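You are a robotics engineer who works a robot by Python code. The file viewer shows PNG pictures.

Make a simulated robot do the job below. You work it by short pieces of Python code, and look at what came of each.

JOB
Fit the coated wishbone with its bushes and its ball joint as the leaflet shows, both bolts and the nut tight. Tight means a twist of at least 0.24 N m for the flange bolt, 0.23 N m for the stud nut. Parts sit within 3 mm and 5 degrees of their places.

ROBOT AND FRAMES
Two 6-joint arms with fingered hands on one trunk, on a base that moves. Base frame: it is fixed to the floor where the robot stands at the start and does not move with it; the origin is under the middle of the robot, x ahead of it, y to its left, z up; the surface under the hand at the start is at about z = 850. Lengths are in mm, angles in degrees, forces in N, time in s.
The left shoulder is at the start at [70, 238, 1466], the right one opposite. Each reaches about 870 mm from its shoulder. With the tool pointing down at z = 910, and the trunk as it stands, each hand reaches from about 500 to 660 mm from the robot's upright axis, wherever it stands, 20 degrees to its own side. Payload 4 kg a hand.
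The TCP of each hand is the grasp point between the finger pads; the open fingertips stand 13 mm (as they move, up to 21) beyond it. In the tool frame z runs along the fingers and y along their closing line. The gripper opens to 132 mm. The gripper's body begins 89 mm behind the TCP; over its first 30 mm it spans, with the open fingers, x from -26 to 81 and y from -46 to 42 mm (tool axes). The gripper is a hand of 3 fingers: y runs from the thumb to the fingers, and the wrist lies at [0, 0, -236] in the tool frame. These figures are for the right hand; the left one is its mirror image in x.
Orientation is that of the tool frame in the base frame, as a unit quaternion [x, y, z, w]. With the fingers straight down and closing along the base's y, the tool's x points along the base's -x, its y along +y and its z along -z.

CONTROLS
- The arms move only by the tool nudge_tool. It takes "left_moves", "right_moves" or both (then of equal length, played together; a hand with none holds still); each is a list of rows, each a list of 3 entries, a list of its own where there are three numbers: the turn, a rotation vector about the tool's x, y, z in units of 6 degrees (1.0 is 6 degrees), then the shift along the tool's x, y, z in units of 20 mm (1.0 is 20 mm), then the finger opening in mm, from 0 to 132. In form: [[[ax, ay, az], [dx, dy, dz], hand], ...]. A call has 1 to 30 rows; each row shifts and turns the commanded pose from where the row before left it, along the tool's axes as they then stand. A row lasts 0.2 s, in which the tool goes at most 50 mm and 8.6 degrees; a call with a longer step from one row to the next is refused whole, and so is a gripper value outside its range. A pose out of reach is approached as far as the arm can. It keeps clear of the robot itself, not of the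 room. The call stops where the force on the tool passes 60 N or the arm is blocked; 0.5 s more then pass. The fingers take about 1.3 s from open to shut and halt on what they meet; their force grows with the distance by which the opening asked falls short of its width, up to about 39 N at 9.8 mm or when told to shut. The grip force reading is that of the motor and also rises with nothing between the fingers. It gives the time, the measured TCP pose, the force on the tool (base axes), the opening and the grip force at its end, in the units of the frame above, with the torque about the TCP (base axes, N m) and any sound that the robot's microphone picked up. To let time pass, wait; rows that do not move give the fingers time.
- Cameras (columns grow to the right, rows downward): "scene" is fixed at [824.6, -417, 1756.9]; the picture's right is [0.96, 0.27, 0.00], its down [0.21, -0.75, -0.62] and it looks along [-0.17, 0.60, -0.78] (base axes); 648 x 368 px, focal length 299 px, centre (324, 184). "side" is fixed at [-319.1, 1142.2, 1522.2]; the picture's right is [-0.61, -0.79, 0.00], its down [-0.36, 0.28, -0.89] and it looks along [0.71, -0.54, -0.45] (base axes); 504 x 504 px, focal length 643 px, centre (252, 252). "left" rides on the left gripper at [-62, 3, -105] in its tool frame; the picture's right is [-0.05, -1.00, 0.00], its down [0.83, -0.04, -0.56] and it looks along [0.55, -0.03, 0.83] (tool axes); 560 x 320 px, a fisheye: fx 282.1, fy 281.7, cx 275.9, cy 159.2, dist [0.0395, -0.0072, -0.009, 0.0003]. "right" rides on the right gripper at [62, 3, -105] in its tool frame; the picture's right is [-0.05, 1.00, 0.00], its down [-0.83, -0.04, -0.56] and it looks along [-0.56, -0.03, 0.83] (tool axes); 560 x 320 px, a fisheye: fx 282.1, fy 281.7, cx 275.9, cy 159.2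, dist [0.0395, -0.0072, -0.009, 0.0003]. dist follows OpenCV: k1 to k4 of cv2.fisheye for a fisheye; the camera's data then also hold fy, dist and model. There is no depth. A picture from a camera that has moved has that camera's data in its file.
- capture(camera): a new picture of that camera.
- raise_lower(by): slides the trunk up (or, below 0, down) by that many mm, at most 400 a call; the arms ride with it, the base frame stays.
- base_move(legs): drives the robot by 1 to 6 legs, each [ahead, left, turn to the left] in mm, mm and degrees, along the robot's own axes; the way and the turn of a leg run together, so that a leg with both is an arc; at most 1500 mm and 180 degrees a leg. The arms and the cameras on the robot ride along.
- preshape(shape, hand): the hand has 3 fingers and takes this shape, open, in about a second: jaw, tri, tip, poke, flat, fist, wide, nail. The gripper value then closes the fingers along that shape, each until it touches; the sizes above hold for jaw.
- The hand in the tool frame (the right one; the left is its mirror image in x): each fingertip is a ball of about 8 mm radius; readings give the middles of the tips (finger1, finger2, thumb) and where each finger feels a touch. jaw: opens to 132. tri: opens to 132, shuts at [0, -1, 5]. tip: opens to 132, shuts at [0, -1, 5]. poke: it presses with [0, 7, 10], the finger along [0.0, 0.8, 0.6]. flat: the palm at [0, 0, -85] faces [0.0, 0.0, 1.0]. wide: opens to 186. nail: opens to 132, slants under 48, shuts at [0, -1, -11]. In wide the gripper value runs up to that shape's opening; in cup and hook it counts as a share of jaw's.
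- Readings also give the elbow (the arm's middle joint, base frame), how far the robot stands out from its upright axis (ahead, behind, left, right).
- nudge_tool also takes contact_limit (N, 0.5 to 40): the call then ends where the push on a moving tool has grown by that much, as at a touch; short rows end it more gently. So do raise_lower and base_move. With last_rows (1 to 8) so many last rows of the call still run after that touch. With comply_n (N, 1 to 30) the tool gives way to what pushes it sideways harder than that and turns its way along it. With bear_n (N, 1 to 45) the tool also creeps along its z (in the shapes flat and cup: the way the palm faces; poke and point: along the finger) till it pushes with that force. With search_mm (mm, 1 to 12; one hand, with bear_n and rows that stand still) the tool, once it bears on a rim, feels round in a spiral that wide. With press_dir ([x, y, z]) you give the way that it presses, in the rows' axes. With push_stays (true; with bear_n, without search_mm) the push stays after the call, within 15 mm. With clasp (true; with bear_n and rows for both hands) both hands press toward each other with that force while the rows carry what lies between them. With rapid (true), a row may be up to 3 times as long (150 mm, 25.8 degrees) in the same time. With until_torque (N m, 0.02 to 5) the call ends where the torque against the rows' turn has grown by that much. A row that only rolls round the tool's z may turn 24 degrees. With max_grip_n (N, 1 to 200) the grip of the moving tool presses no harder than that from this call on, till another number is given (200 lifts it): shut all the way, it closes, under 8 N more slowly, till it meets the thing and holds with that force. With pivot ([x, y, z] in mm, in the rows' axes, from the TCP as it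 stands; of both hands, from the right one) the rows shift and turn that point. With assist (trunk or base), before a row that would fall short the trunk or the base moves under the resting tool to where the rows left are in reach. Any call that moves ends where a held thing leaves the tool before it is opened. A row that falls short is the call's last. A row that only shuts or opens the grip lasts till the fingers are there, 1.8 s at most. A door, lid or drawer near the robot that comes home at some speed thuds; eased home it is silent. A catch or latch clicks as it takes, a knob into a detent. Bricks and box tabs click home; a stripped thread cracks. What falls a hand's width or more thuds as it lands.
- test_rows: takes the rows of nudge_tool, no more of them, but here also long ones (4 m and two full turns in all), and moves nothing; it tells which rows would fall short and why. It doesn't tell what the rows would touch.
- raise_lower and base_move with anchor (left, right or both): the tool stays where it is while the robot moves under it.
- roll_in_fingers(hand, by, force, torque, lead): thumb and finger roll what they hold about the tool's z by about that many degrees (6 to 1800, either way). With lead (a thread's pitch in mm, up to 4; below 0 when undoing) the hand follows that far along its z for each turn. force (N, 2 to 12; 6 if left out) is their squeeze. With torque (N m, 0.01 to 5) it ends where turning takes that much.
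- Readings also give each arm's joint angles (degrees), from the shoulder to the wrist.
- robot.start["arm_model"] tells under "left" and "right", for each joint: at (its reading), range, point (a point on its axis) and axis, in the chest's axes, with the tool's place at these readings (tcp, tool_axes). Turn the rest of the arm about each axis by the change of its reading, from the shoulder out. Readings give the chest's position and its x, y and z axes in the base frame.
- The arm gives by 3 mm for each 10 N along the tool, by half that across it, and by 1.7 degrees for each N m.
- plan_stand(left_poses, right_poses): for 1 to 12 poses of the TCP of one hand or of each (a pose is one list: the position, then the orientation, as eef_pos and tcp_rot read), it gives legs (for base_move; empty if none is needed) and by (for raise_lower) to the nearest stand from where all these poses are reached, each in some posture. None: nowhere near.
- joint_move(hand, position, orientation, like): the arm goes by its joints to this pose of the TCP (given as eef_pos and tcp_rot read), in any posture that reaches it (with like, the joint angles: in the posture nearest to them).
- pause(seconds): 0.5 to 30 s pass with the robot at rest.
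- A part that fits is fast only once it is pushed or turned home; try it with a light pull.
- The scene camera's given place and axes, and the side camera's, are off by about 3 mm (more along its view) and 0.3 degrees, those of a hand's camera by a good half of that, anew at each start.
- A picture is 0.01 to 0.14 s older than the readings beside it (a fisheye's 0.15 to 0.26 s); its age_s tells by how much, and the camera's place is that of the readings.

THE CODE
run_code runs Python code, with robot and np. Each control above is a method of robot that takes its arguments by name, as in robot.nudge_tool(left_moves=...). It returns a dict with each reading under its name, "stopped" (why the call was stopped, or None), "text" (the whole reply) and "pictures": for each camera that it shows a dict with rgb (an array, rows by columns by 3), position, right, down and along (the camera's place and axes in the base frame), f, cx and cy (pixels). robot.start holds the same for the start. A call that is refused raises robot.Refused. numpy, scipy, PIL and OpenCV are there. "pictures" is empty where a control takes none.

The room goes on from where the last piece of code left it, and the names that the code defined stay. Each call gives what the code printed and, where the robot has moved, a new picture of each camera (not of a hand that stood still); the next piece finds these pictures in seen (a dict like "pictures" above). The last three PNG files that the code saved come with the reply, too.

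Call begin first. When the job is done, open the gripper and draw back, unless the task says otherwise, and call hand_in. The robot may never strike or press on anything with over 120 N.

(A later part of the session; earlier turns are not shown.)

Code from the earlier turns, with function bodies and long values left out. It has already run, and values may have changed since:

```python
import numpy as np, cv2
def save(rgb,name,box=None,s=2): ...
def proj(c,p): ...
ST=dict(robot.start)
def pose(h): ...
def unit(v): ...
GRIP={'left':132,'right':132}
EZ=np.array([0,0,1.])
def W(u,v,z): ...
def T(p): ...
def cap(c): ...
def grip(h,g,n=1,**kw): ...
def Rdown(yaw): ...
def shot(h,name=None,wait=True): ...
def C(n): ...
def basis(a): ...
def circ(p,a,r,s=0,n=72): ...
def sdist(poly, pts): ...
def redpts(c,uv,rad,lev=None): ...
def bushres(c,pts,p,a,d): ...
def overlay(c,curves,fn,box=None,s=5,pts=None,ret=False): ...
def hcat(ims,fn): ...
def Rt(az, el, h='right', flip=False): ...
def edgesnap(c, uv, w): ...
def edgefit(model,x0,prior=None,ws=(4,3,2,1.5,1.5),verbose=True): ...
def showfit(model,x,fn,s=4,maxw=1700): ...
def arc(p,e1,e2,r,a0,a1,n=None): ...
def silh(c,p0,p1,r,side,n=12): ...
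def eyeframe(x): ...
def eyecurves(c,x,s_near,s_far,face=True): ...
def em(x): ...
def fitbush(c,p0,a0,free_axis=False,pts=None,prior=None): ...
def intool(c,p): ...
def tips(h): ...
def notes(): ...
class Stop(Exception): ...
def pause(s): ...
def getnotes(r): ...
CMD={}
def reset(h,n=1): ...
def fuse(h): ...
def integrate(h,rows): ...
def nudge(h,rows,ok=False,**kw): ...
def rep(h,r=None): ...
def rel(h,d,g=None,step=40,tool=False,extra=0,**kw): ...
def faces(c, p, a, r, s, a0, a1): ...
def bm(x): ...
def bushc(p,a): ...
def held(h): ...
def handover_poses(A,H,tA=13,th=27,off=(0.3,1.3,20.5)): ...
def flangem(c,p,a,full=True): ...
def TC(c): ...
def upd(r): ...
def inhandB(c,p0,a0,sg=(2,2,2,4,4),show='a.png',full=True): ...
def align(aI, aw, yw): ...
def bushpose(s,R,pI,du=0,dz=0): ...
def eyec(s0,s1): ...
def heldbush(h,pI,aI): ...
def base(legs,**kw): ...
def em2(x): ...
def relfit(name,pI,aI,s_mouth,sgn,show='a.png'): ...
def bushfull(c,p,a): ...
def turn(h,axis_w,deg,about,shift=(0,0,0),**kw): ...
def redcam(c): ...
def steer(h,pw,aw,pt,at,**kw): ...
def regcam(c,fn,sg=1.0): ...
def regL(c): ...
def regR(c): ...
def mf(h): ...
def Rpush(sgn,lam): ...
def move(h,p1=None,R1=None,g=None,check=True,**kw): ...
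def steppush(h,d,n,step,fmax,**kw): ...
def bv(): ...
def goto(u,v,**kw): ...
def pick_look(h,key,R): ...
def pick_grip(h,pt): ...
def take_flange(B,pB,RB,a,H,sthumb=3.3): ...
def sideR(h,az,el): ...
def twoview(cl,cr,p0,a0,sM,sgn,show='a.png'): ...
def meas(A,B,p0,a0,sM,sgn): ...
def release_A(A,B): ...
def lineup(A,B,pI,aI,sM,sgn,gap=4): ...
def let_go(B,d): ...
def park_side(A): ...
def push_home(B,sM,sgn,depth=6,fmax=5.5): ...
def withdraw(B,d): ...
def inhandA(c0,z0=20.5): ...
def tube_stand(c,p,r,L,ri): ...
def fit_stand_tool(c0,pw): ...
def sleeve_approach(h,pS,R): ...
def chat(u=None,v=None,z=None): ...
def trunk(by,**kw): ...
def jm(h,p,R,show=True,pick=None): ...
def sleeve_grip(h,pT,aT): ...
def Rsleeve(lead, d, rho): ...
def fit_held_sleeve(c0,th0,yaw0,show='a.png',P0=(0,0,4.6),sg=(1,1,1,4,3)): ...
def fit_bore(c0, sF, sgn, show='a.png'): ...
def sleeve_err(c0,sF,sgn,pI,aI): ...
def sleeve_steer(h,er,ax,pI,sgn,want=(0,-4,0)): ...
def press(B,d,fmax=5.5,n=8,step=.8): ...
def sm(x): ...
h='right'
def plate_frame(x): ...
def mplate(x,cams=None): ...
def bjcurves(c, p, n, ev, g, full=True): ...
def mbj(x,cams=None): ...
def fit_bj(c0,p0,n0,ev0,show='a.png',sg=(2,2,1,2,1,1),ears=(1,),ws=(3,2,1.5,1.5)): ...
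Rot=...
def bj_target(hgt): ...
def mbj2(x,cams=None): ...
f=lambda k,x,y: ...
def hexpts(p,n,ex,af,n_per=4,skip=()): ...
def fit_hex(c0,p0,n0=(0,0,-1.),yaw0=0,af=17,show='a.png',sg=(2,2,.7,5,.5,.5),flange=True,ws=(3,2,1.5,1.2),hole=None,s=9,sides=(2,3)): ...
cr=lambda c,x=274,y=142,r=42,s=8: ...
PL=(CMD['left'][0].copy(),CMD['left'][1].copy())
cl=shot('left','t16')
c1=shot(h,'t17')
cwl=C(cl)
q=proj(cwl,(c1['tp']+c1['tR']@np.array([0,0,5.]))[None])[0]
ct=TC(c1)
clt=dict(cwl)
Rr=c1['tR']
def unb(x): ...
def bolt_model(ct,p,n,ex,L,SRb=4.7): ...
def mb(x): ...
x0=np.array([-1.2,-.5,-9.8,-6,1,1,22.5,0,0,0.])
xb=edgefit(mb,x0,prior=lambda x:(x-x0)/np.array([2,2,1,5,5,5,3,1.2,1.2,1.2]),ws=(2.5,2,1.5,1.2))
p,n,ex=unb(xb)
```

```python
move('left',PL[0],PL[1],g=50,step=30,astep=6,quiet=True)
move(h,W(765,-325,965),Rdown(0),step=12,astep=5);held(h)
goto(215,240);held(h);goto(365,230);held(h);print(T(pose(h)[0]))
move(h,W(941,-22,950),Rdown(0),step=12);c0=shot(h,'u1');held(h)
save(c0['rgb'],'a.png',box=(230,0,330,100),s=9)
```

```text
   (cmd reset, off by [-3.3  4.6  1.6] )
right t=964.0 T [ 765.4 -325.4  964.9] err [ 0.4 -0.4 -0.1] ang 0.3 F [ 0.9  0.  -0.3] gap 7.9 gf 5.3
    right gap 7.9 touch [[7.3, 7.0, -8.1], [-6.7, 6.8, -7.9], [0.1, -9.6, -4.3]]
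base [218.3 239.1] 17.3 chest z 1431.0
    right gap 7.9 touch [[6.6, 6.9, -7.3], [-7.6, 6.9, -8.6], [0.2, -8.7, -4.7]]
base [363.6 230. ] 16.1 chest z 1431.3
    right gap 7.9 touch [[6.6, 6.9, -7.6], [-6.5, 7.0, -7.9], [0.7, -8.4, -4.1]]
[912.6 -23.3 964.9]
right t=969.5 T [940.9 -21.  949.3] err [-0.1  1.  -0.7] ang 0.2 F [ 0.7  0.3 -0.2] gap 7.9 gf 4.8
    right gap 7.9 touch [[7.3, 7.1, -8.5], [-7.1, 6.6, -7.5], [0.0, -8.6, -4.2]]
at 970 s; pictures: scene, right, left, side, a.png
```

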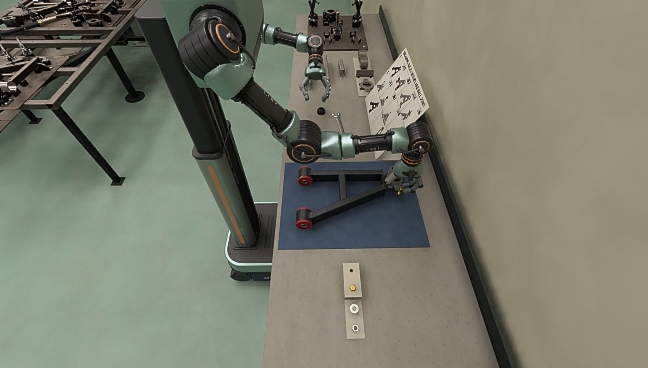

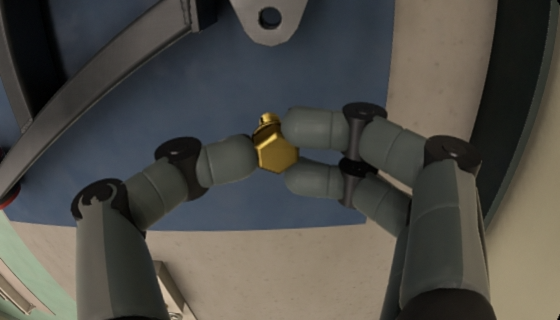

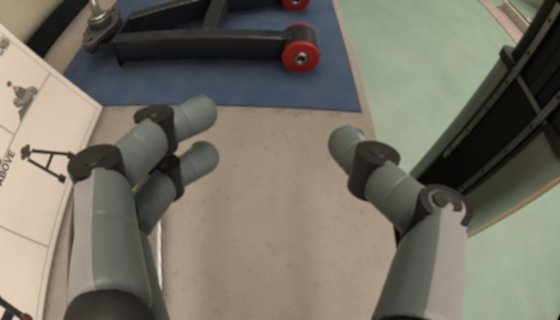

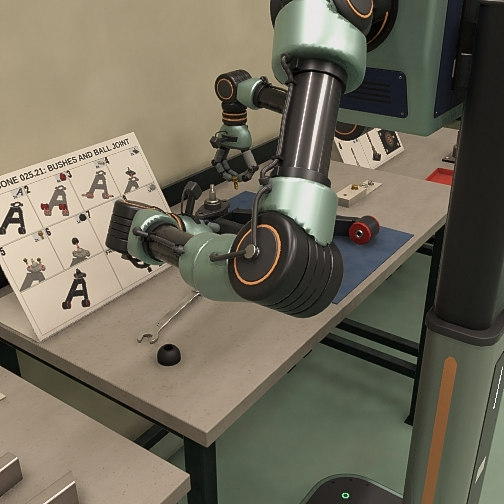

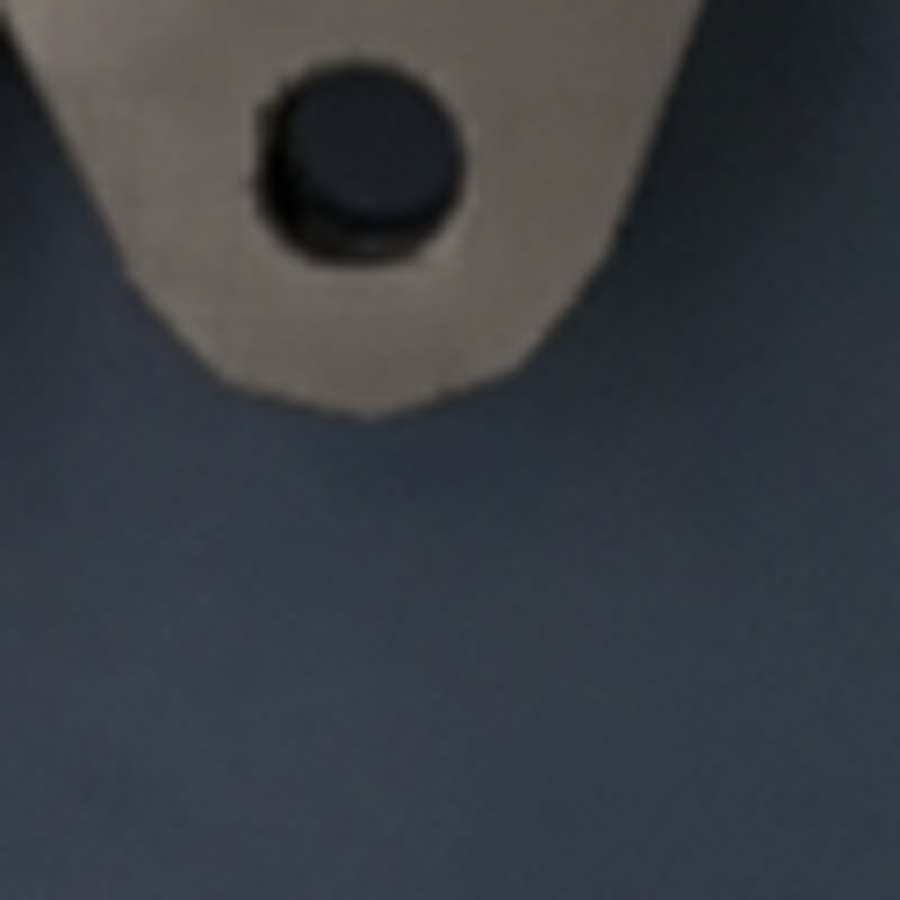

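```python
LB=22.1
def fit_bolt(c0,x0,show='a.png',ws=(3,2,1.5,1.2)):
    ct=TC(c0);x0=np.array(x0[:6],float)
    def m(x):
        p,n,ex=unb(x);return bolt_model(ct,p,n,ex,LB)
    x=edgefit(m,x0,prior=lambda x:(x-x0)/np.array([1.5,1.5,.4,5,5,5]),ws=ws)
    if show: showfit(m,x,show,s=10)
    p,n,ex=unb(x);tip=p-n*(9+LB);print('head',p,'n',n*57.3,'tip',tip);return x,tip,n
x0=xb[:6].copy();x0[4]+=3
xb2,tipB,nB_=fit_bolt(c0,x0)
```

```text
fit [0.71, 0.67, -10.57, -2.06, 5.2, -2.11] rms 0.36 n 39
head [  0.7   0.7 -10.6] n [  2.1   5.2 -57. ] tip [-0.4 -2.2 20.4]
at 970 s; pictures: a.png
```

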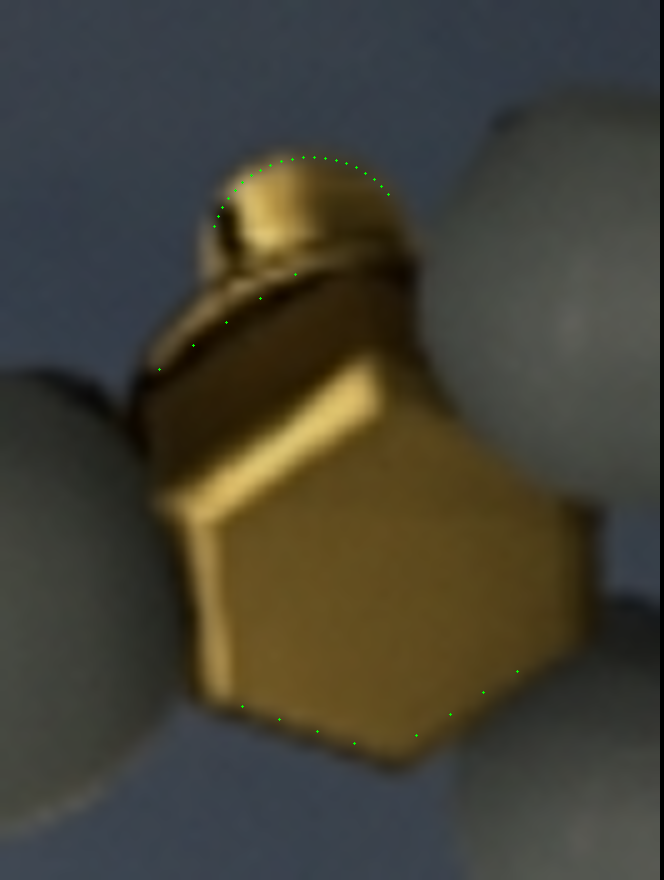

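```python
def fit_hole(c0,pw,r=5.7,a0=0,a1=345,show='b.png',ws=(3,2,1.5,1.2),n=EZ):
    ct=TC(c0);R=c0['tR'];p0=R.T@(pw-c0['tp']);nn=R.T@n;e1=unit(np.cross(nn,[0,1.,0]));e2=np.cross(nn,e1)
    def m(x): return [faces(ct,p0+e1*x[0]+e2*x[1],nn,r,0,a0,a1)]
    x=edgefit(m,np.zeros(2),prior=lambda x:x/3,ws=ws);p=p0+e1*x[0]+e2*x[1]
    if show:
        q=proj(ct,p[None])[0];overlay(ct,[m(x)[0][1][::2]],show,box=(int(q[0])-40,max(0,int(q[1])-30),int(q[0])+40,int(q[1])+55),s=9)
    return p
pw=W(940.3,24.2,910.4);ph=fit_hole(c0,pw,show=None);hw=c0['tp']+c0['tR']@ph;print(T(hw))
def align(R,nT):
    a=R@nT;ax=np.cross(a,EZ);return Rot.from_rotvec(unit(ax)*np.arcsin(np.linalg.norm(ax))).as_matrix()@R
nb=unit(np.array([1.,5,-57]));R=align(Rdown(0),nb)
move(h,hw+EZ*18-R@tipB,R,step=10,astep=3);move(h,hw+EZ*6-R@tipB,R,step=6)
c0=shot(h,'u2');held(h);xb2,tipB,nB_=fit_bolt(c0,xb2)
ph=fit_hole(c0,hw,a0=80,a1=280);print('tip-hole (world)',T(c0['tR']@(tipB-ph)),'n',T(c0['tR']@nB_)*57.3)
```

```text
fit [1.45, -1.21] rms 0.27 n 59
[941.5  25.6 910.4]
right t=971.4 T [941.8  25.9 948.8] err [-0.1  0.2 -0.1] ang 0.3 F [ 0.2 -0.4  0.6] gap 7.9 gf 4.7
right t=972.1 T [941.1  24.6 936.8] err [-0.8 -1.1 -0.1] ang 0.3 F [-0.3  0.2  0.1] gap 7.9 gf 4.6
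    right gap 7.9 touch [[7.0, 7.0, -7.4], [-6.6, 7.1, -8.7], [0.2, -9.5, -4.4]]
fit [0.95, 0.87, -10.78, -0.36, 5.44, -1.95] rms 0.43 n 39
head [  0.9   0.9 -10.8] n [  1.9   5.4 -57. ] tip [-0.1 -2.1 20.2]
fit [-0.61, 1.35] rms 0.44 n 35
tip-hole (world) [ 0.6 -0.1  6.1] n [ 0.4  0.8 57.3]
at 973 s; pictures: scene, right, side, a.png, b.png
```

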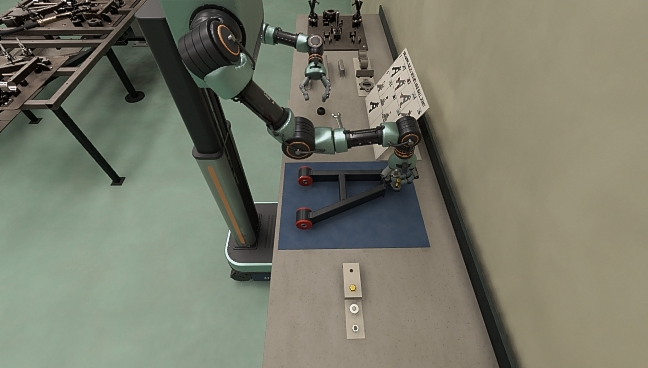

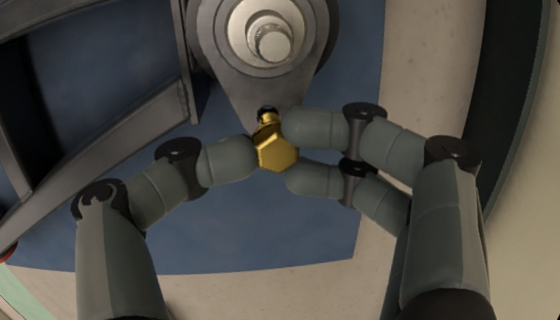

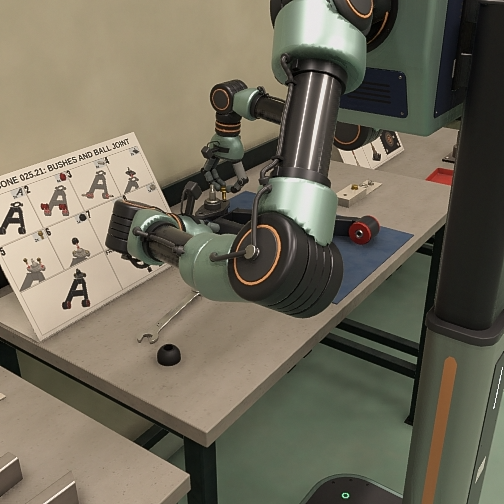

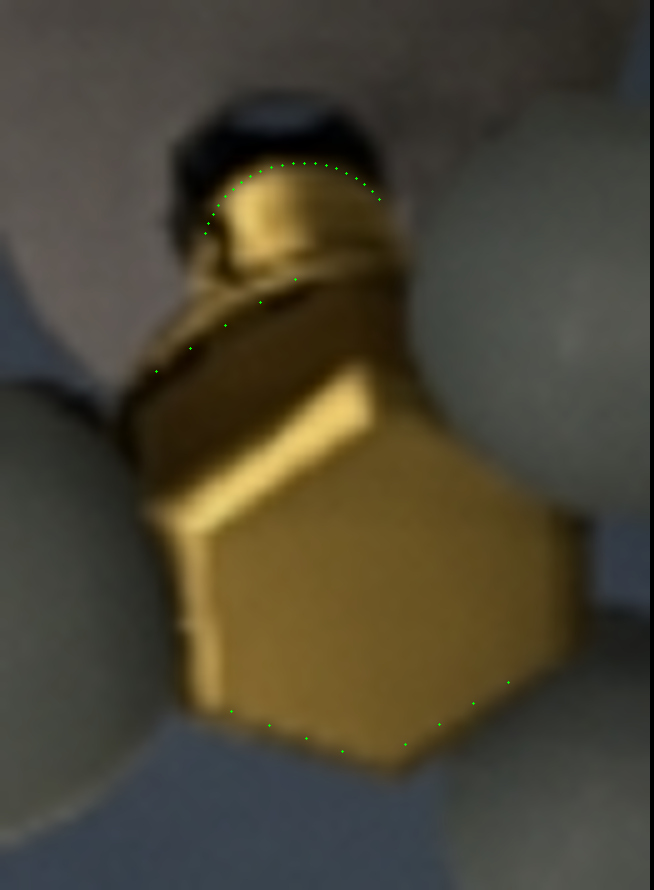

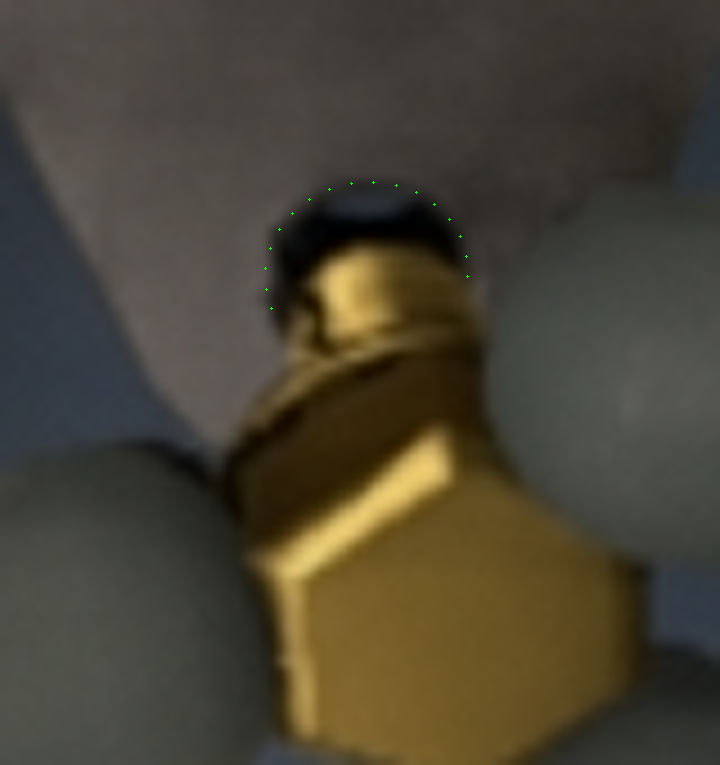

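```python
rel(h,[-.3,0,-4]);steppush(h,-EZ,22,1,1.2)
c0=shot(h,'u3');save(c0['rgb'],'a.png',box=(220,80,330,190),s=8)
```

```text
right t=973.1 T [942.   24.5 933.7] F [ 0.1  1.3 -0.2] Tq [0.0, -0.02, 0.01] gap 7.9 gf 4.9
  [941.9  24.4 932. ] [-0.3 -0.4 -0.2] 7.9 [[7.3, 6.7, -8.4], [-7.5, 6.3, -7.8], [0.6, -9.1, -4.9]]
  [941.6  24.8 931.4] [-0.3  0.  -0.3] 7.2 [[6.8, 5.8, -7.0], [-5.7, 7.4, -8.9], [0.4, -10.1, -4.5]]
  [943.   26.  929.9] [ 0.   0.  -0.2] 7.2 [[6.9, 6.0, -6.8], [-5.9, 7.2, -9.2], [0.4, -9.8, -3.9]]
  [941.8  24.9 929.6] [-0.3 -0.4 -0.1] 7.1 [[5.7, 5.8, -8.7], [-6.0, 6.9, -8.1], [1.0, -9.6, -3.3]]
  [940.6  25.8 927.2] [ 0.6 -1.1  0.4] 7.1 [[6.5, 6.4, -6.9], [-7.4, 6.1, -7.1], [1.6, -9.9, -3.2]]
  [942.2  25.8 927. ] [ 0.4 -1.8  0.1] 7.1 [[5.5, 5.9, -8.3], [-6.4, 5.3, -6.1], [1.2, -10.8, -3.7]]
  [942.5  25.7 926. ] [ 0.4 -2.   0.2] 6.8 [[5.8, 5.6, -8.7], [-7.8, 6.2, -5.9], [0.2, -9.5, -3.6]]
  [941.8  23.9 924.7] [-0.2 -2.2  0.7] 6.9 [[5.3, 6.4, -8.1], [-7.4, 6.3, -6.3], [-0.1, -9.9, -3.3]]
  [941.6  25.9 924.3] [-0.1 -2.   0.7] 6.9 [[5.7, 6.5, -8.9], [-7.1, 6.2, -6.4], [-0.3, -9.7, -4.6]]
  [941.   25.5 923.6] [-0.1 -2.3  0.4] 6.8 [[5.5, 5.1, -7.8], [-7.4, 6.4, -5.8], [-0.4, -10.1, -3.6]]
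  [941.   25.5 923.6] [-0.1 -2.   0.2] 6.8 [[5.7, 5.8, -8.0], [-7.7, 5.8, -5.7], [0.8, -9.9, -4.3]]
  [941.7  25.1 921.4] [ 0.7 -2.   1.9] 6.9 [[6.2, 5.8, -8.6], [-7.0, 6.0, -5.0], [0.2, -9.7, -4.1]]
at 985 s; pictures: scene, right, side, a.png
```

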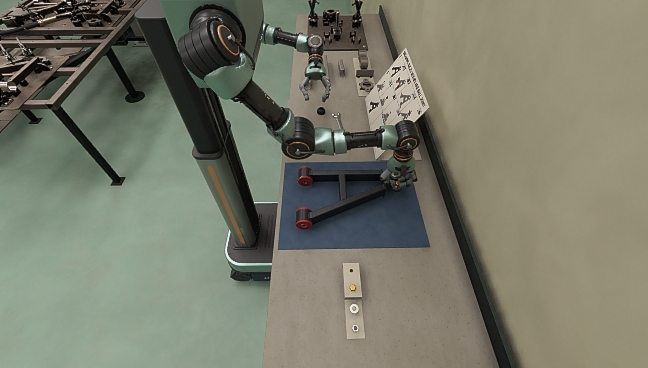

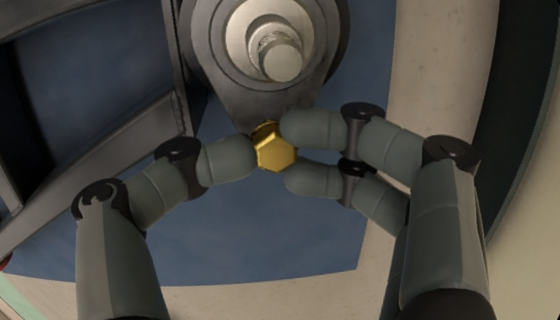

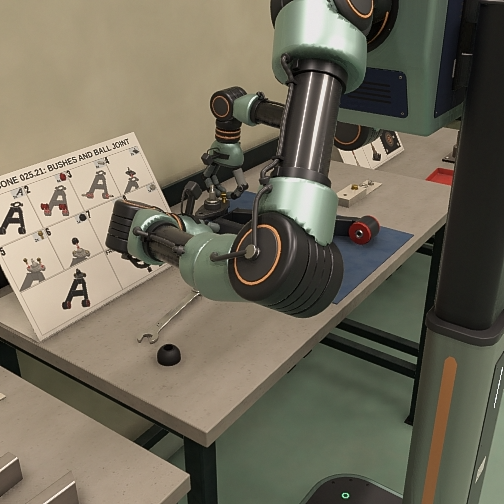

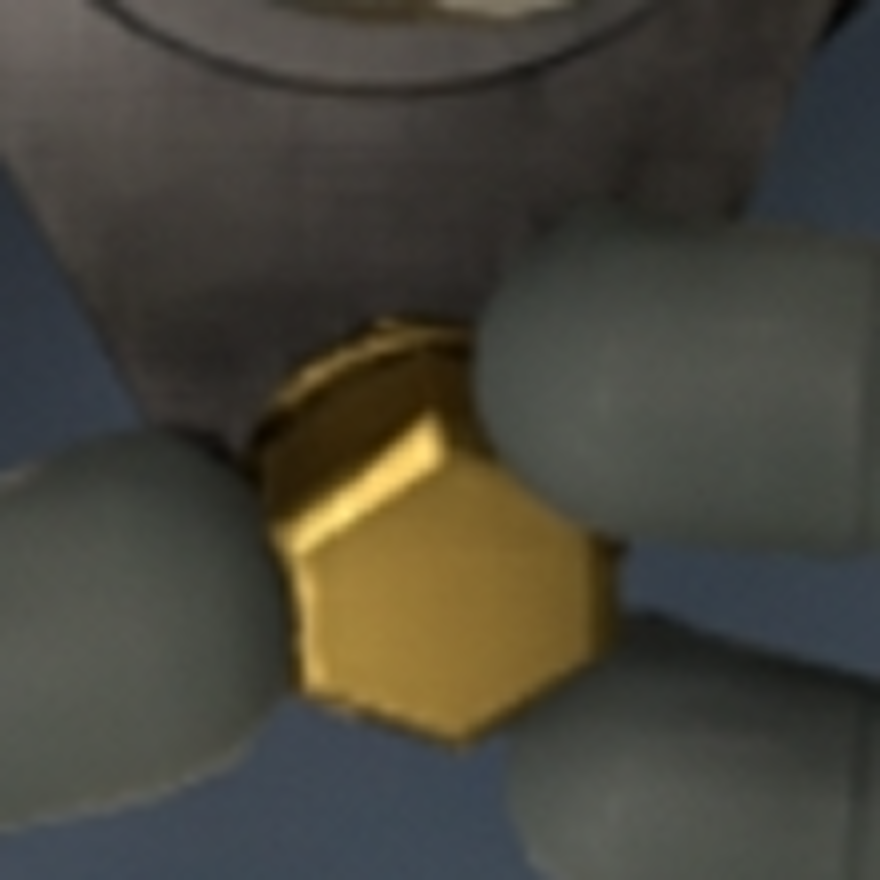

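```python
rel(h,[.1,-.9,0],extra=3);print(T(np.array(ST['right_mean force'])))
steppush(h,-EZ,10,.7,3)
c0=shot(h,'u4');save(c0['rgb'],'a.png',box=(220,80,330,190),s=8)
```

```text
right t=985.5 T [941.2  25.2 920.1] F [ 0.1 -1.  -0.8] Tq [-0.01, 0.01, -0.01] gap 6.6 gf 5.2
[ 0.8 -0.7 -0.1]
  [941.3  25.2 920.2] [ 0.6 -0.6 -0.5] 6.6 [[6.0, 6.0, -6.3], [-6.9, 6.8, -5.9], [-0.7, -10.1, -4.1]]
  [942.5  25.7 920. ] [ 0.3 -0.9 -0. ] 6.7 [[6.4, 6.3, -8.0], [-7.5, 6.2, -5.8], [0.1, -9.9, -4.2]]
  [942.2  25.3 919.8] [ 1.8 -0.7 -0.3] 7.3 [[6.7, 5.8, -6.6], [-6.8, 6.6, -6.0], [0.3, -9.9, -3.9]]
  [940.9  25.  918.2] [ 0.7 -0.6 -0.1] 7.1 [[7.4, 5.6, -6.8], [-6.8, 7.2, -7.7], [-1.0, -10.6, -4.7]]
  [941.   25.  918.3] [ 0.4 -0.2 -0.7] 7.1 [[6.9, 6.2, -7.0], [-7.2, 6.6, -7.0], [-1.4, -9.1, -4.2]]
  [941.7  25.1 916.5] [ 0.4 -0.8 -1.1] 7.0 [[6.5, 7.2, -9.5], [-6.3, 5.3, -5.6], [-0.8, -10.5, -2.9]]
  [941.7  25.1 916.5] [ 0.4 -1.6  0.2] 7.0 [[5.5, 6.9, -9.7], [-6.7, 6.3, -4.9], [0.3, -9.9, -2.9]]
  [941.8  25.  916.3] [-0.2 -2.3  1.9] 7.3 [[5.9, 6.8, -8.1], [-6.7, 6.2, -4.8], [0.1, -10.0, -3.7]]
  [941.7  25.1 916.1] [ 1.4 -2.   3.8] 7.6 [[7.0, 5.7, -6.9], [-6.9, 6.7, -5.3], [0.1, -8.9, -3.2]]
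at 994 s; pictures: scene, right, side, a.png
```

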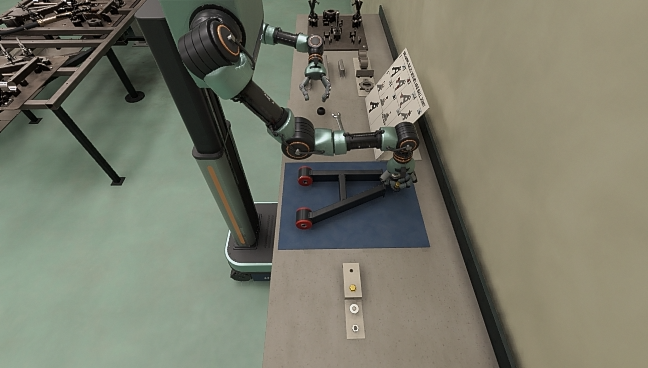

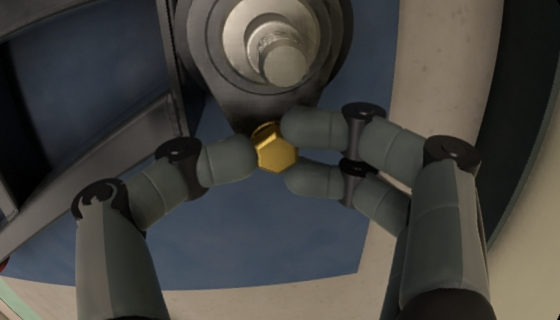

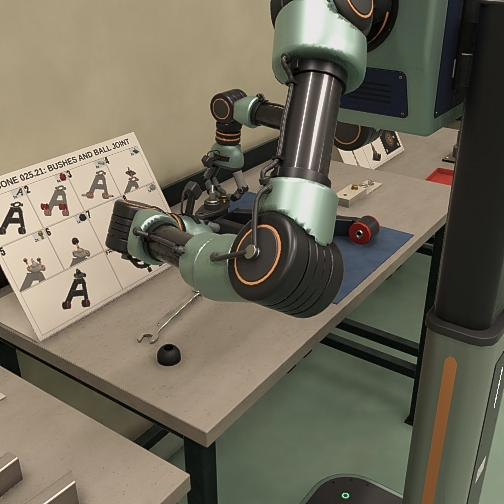

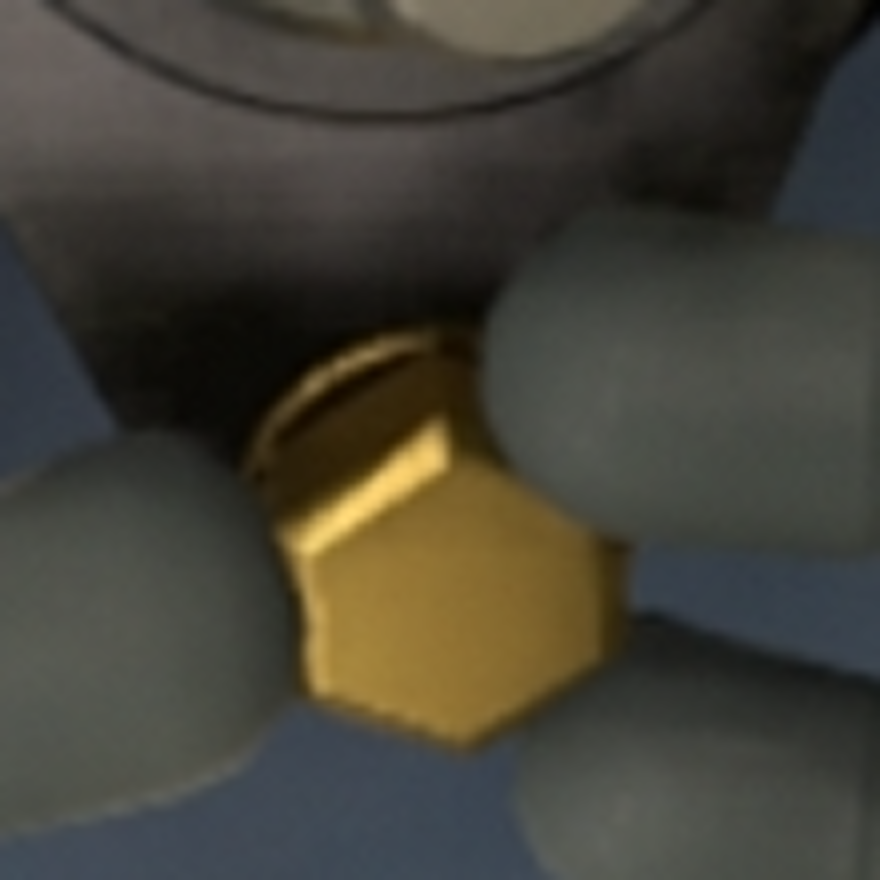

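```python
rel(h,[.2,-.9,0.5],extra=3);print(T(np.array(ST['right_mean force'])))
steppush(h,-EZ,8,.7,3.5)
c0=shot(h,'u5');save(c0['rgb'],'a.png',box=(220,80,330,190),s=8)
```

```text
right t=995.2 T [941.7  25.1 916.2] F [ 0.7 -0.6  2.1] Tq [-0.02, -0.04, 0.0] gap 7.6 gf 4.7
[ 0.2 -0.5  2.3]
  [941.7  25.1 916.1] [1.3 0.  4.1] 7.6 [[7.1, 6.0, -7.2], [-7.6, 6.2, -5.5], [0.6, -8.7, -3.9]]
at 997 s; pictures: scene, side, a.png
```

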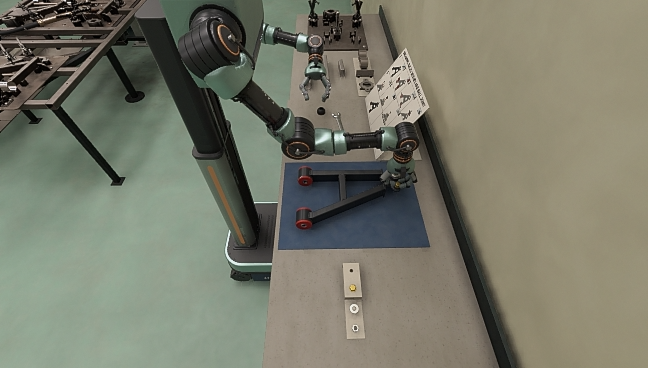

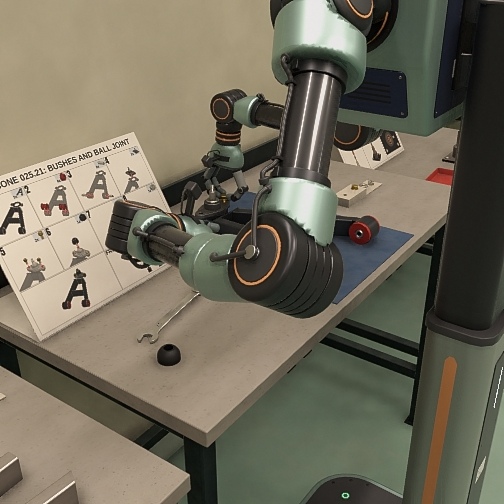

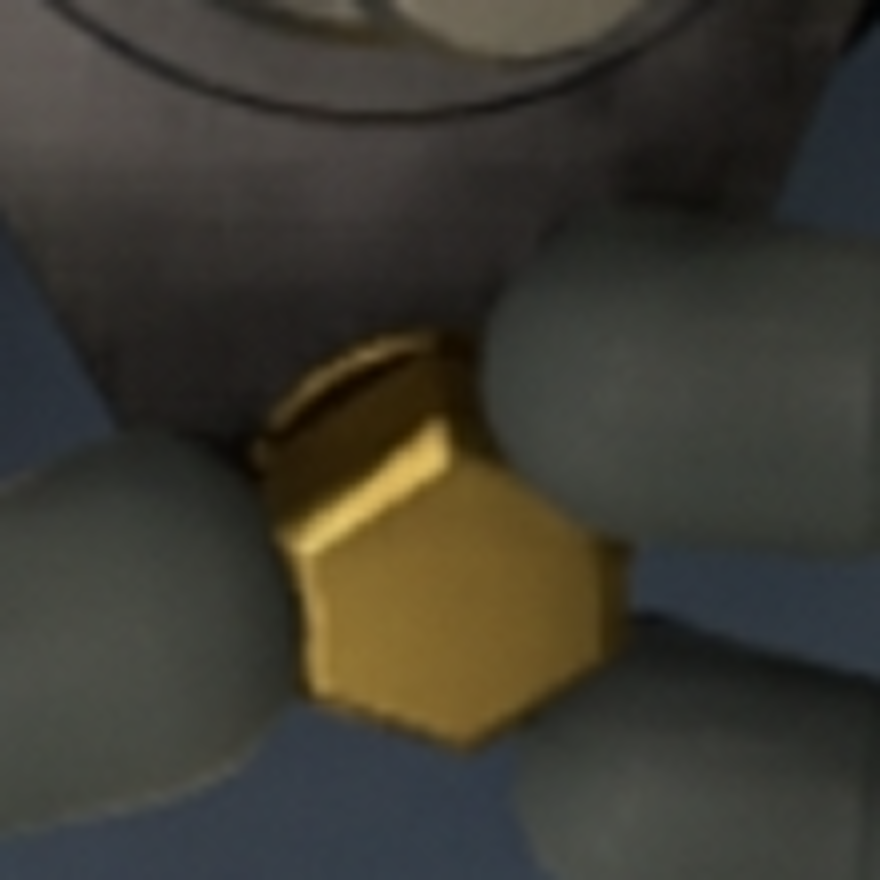

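```python
rel(h,[0,0,1.2],extra=1,ok=True);grip(h,30,n=2,ok=True);tips(h)
pT_=CMD[h][0]+CMD[h][1]@np.array([0,0,-10.5])
move(h,pT_-Rdown(0)@np.array([0,0,-10.5]),Rdown(0),astep=3)
c0=shot(h,'u6')
def fit_head(c0,p0,yaws=range(-30,30,6),show='a.png',flange=True,af=17,hole=None,sz=.5):
    # vertical hex: search the yaw, then fit
    ct=TC(c0);nn=c0['tR'].T@EZ;best=None
    for y0 in yaws:
        def un(x):
            a=np.radians(y0+x[3]);ex=np.array([np.cos(a),np.sin(a),0]);return np.array(p0)+x[:3],unit(ex-nn*(ex@nn))
        def m(x):
            p,ex=un(x);H=hexpts(p-nn*.6,nn,ex,af-.1,6);out=[]
            for k in H:
                if unit(k.mean(0)-p)[0]<-.35: out.append((ct,k))
            if flange: out.append(faces(ct,p,nn,10.6,-8.8,125,235))
            if hole: out.append(faces(ct,p,nn,hole,0,0,350))
            return out
        x=edgefit(m,np.zeros(4),prior=lambda x:x/np.array([2,2,sz,6]),ws=(3,2,1.5,1.2),verbose=False)
        sc=[]
        for c,k in m(x):
            q=proj(c,k);i,pp,n_=edgesnap(c,q,1.5);dd=np.full(len(k),1.5)
            if len(i): dd[i]=np.abs(((q[i]-pp)*n_).sum(1))
            sc+=list(dd)
        sc=np.mean(sc)
        if best is None or sc<best[0]: best=(sc,un(x),y0+x[3],[k for c,k in m(x)])
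    sc,(p,ex),ya,ks=best
    if show:
        q=proj(ct,p[None])[0];overlay(ct,ks+hexpts(p,nn,ex,af-1.6,2),show,box=(int(q[0])-55,int(q[1])-45,int(q[0])+55,int(q[1])+40),s=8)
    print('head',p,'yaw %.1f score %.2f'%(ya,sc),'world',T(c0['tp']+c0['tR']@p));return p,ya
pH,yH=fit_head(c0,[0,0,-10.7],yaws=[0])
```

```text
right t=997.1 T [941.6  25.1 916.1] F [2.5 0.2 2. ] Tq [-0.03, -0.04, 0.02] gap 7.6 gf 4.9
   tips [[11.8, 22.5, -10.9], [-12.4, 23.0, -9.8], [-0.7, -25.3, -12.8]] touch None gap 30.6 gf 0.1
right t=999.5 T [940.9  23.  916.3] err [ 0.2 -0.7  0.7] ang 0.4 F [-0.2  0.6  0.1] gap 30.6 gf 0.1
head [-0.   1.1 -9.8] yaw 0.9 score 0.69 world [942.   23.  926.1]
at 1000 s; pictures: scene, right, side, a.png
```

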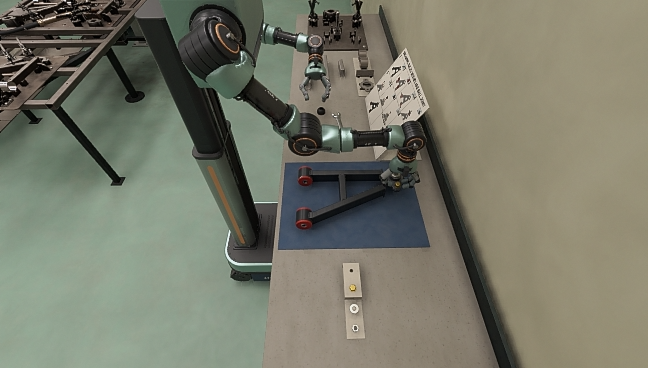

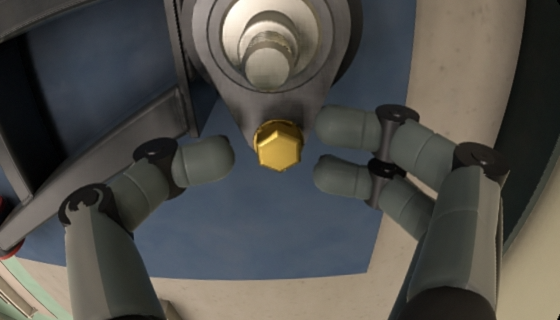

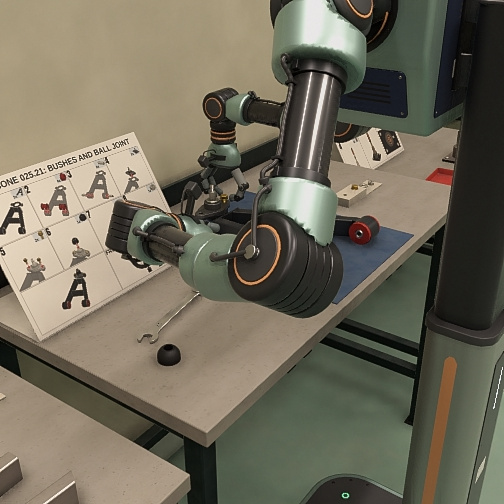

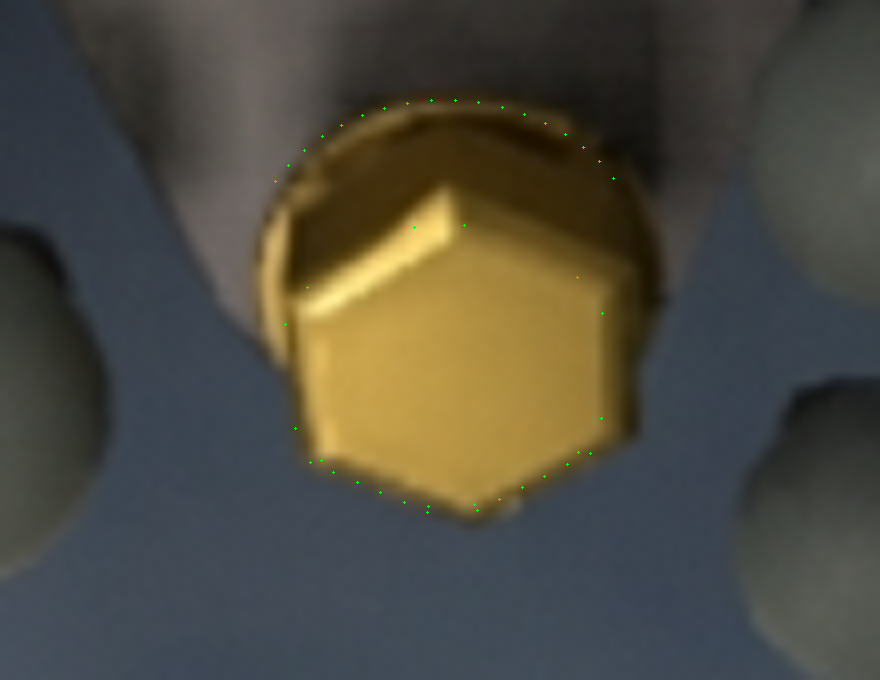

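```python
rel(h,[0,1,0],tool=True);grip(h,24,n=1)
def roll(h,by,**kw):
    r=robot.roll_in_fingers(hand=h,by=float(by),**kw);upd(r);reset(h);GRIP[h]=ST[h+'_finger_gap']
    print([l for l in r['text'].split('\n') if not l.startswith(('left','chest','trunk','robot x','stands'))]);return r
r=roll(h,30,lead=1.5,force=6)
c0=shot(h,'u7');pH,yH=fit_head(c0,pH)
```

```text
right t=1000.5 T [940.9  24.3 915.3] F [-0.4 -0.4 -0.5] Tq [0.02, -0.02, -0.02] gap 30.6 gf 0.2
   !! ['fingers rolled: 30.0', 'strokes: 1']
['clock: 1007.9', 'right_eef_pos: [893.2, 295.3, 916.2]', 'right_tcp_rot: [0.783, 0.622, -0.001, 0.0]', 'right_ft_force: [-0.3, 0.0, -0.2]', 'right_mean force: [0.14, 0.29, -0.26]', 'right_ft_torque: [0.03, -0.01, 0.01]', 'right_finger_gap: 18.9', 'right_grip_force: 0.1', 'right_shape: nail', 'right_fingertips: [[11.9, 18.1, -10.2], [-12.5, 17.7, -9.7], [0.0, -19.8, -12.1]]', 'right_joint angles: [31.4, -3.6, 0.0, 60.3, -3.1, -91.6, 31.6]', 'right_elbow: [593.1, 193.5, 1171.1]', 'fingers rolled: 30.0', 'strokes: 1']
Traceback (most recent call last):
  File "code176", line 6, in <module>
    c0=shot(h,'u7');pH,yH=fit_head(c0,pH)
                          ~~~~~~~~^^^^^^^
  File "code175", line 18, in fit_head
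    x=edgefit(m,np.zeros(4),prior=lambda x:x/np.array([2,2,sz,6]),ws=(3,2,1.5,1.2),verbose=False)
  File "code23", line 21, in edgefit
    s=least_squares(f,x);x=s.x
  File "code23", line 18, in f
    r=np.concatenate([((proj(c,k[i])-p)*n).sum(1) if len(i) else [] for (c,k),(i,p,n) in zip(model(x),sn)])/.5
                               ~^^^
IndexError: index 6 is out of bounds for axis 0 with size 6
at 1008 s; pictures: scene, right, side
```

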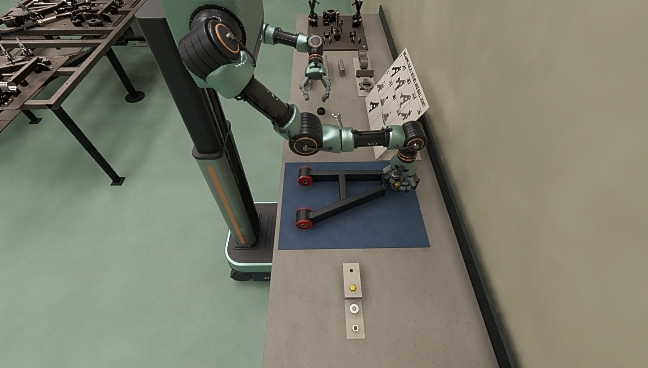

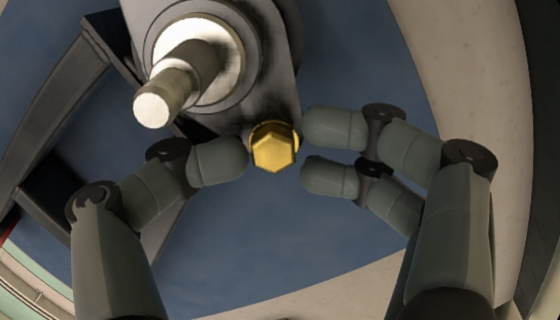

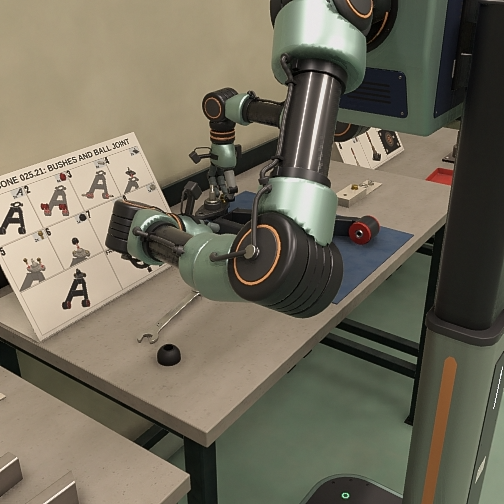

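```python
def fit_head(c0,p0,yaws=range(-30,30,6),show='a.png',flange=True,af=17,hole=None,sz=.5):
    ct=TC(c0);nn=c0['tR'].T@EZ;best=None
    for y0 in yaws:
        idx=[i for i in range(6) if np.cos(np.radians(y0+60*i+30))<-.35]
        def un(x):
            a=np.radians(y0+x[3]);ex=np.array([np.cos(a),np.sin(a),0]);return np.array(p0)+x[:3],unit(ex-nn*(ex@nn))
        def m(x):
            p,ex=un(x);H=hexpts(p-nn*.6,nn,ex,af+.2,6);out=[(ct,H[5-i]) for i in idx]
            if flange: out.append(faces(ct,p,nn,10.6,-8.8,110,250))
            if hole: out.append(faces(ct,p,nn,hole,0,0,350))
            return out
        x=edgefit(m,np.zeros(4),prior=lambda x:x/np.array([2,2,sz,6]),ws=(3,2,1.5,1.2),verbose=False)
        sc=[]
        for c,k in m(x):
            q=proj(c,k);i,pp,n_=edgesnap(c,q,1.5);dd=np.full(len(k),1.5)
            if len(i): dd[i]=np.abs(((q[i]-pp)*n_).sum(1))
            sc+=list(dd)
        sc=np.mean(sc)
        if best is None or sc<best[0]: best=(sc,un(x),y0+x[3],[k for c,k in m(x)])
    sc,(p,ex),ya,ks=best
    if show:
        q=proj(ct,p[None])[0];overlay(ct,ks+hexpts(p,nn,ex,af-1.6,2),show,box=(int(q[0])-55,int(q[1])-45,int(q[0])+55,int(q[1])+40),s=8)
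    print('head',p,'yaw %.1f score %.2f'%(ya,sc),'world',T(c0['tp']+c0['tR']@p));return p,ya
pH,yH=fit_head(c0,[0,0,-10.])
```

```text
head [-0.2 -0.4 -9.5] yaw -0.1 score 0.29 world [940.   23.6 925.7]
at 1008 s; pictures: a.png
```

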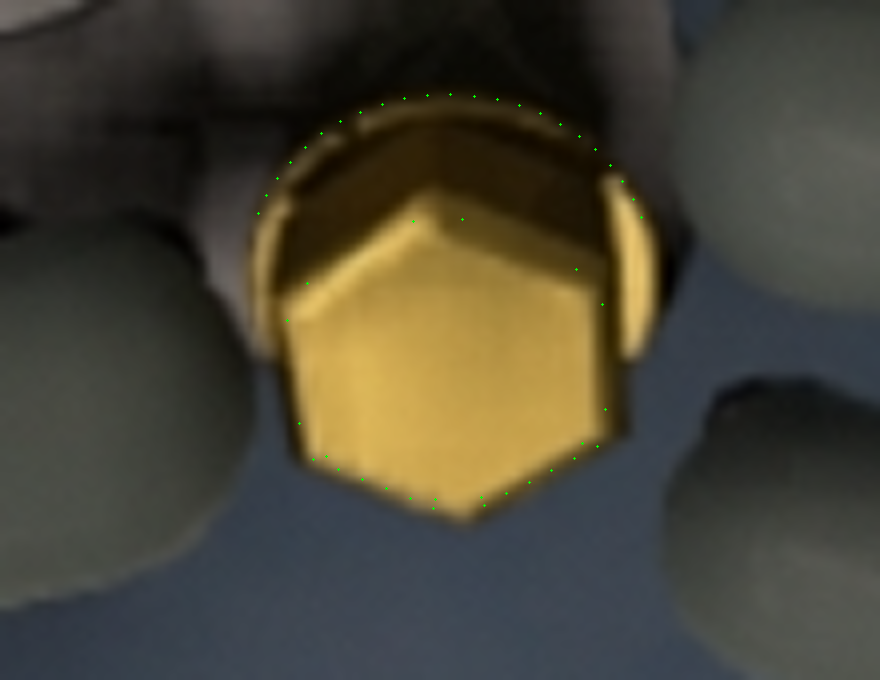

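```python
Z3=[0,0,0]
def yawof(h): y=T(pose(h)[1][:,1]);return np.degrees(np.arctan2(y[1],y[0]))
def rollrows(a,g,per=15):
    n=int(np.ceil(abs(a)/per-1e-9));return [[[0,0,a/n/6],Z3,g]]*n
def FT(h):
    R=pose(h)[1];return R.T@np.array(ST.get(h+'_mean force',ST[h+'_ft_force'])),R.T@np.array(ST[h+'_ft_torque'])
def stroke(h,a=60,fg=8,go=24,lead=1.5,ut=.12,per=15,back=True,press=0.):
    nudge(h,[[Z3,Z3,0]],max_grip_n=fg,ok=True);y0=yawof(h);gap=ST[h+'_finger_gap'];F0,T0=FT(h)
    nudge(h,[[Z3,[0,0,(lead*a/360+press)/20],0]],ok=True)
    r=nudge(h,rollrows(a,0,per),until_torque=ut,ok=True);F1,T1=FT(h);y1=yawof(h);st=r['stopped']
    print('yaw %.0f>%.0f gap %.1f>%.1f F'%(y0,y1,gap,ST[h+'_finger_gap']),F0,F1,'Tz %.2f'%T1[2],'z %.1f'%T(pose(h)[0])[2],st or '',r.get('heard',''))
    if st: return st
    nudge(h,[[Z3,Z3,go]]+([[Z3,[0,0,-press/20],go]] if press else [])+(rollrows(-a,go,20) if back else []),ok=True)
    return None
rel(h,[0,-.5,1],tool=True,g=24)
print(yawof(h));stroke(h,yawof(h)+42,back=False)
nudge(h,rollrows(-60,24,20))
for i in range(6):
    if stroke(h): break
c0=shot(h,'u8');pH,yH=fit_head(c0,[0,0,-10.5])
```

```text
right t=1009.0 T [942.8  22.8 915.2] F [ 0.3 -0.2  0. ] Tq [-0.01, -0.04, -0.04] gap 23.0 gf 0.1
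-29.932448824188338
yaw -30>-42 gap 8.4>8.3 F [ 0.3  0.1 -0.1] [ 1.  -1.1  1.3] Tz -0.03 z 914.9  
yaw 18>-42 gap 9.2>8.0 F [ 0.1  0.5 -0.2] [ 3.9  1.8 -0.1] Tz -0.02 z 911.8  
yaw 18>-42 gap 9.7>9.1 F [ 0.   0.1 -0.4] [ 1.   1.3 -0.3] Tz -0.03 z 913.7  
yaw 18>-42 gap 8.6>7.9 F [-0.3  0.5 -0.5] [ 1.6  2.4 -2.7] Tz -0.00 z 915.5  
yaw 18>-42 gap 9.6>9.0 F [-0.  -0.1 -0.1] [ 1.4 -0.3 -0.4] Tz 0.01 z 913.2  
yaw 18>-42 gap 9.4>7.8 F [ 0.3  0.3 -0.3] [ 0.1 -0.3 -1.1] Tz -0.03 z 913.8  
yaw 18>-42 gap 9.8>9.1 F [-0.2 -0.1 -0.5] [ 1.7 -2.6 -0.6] Tz -0.04 z 913.1  
head [ -0.2   0.4 -10.7] yaw -11.7 score 0.20 world [943.3  24.2 923. ]
at 1046 s; pictures: scene, right, side, a.png
```

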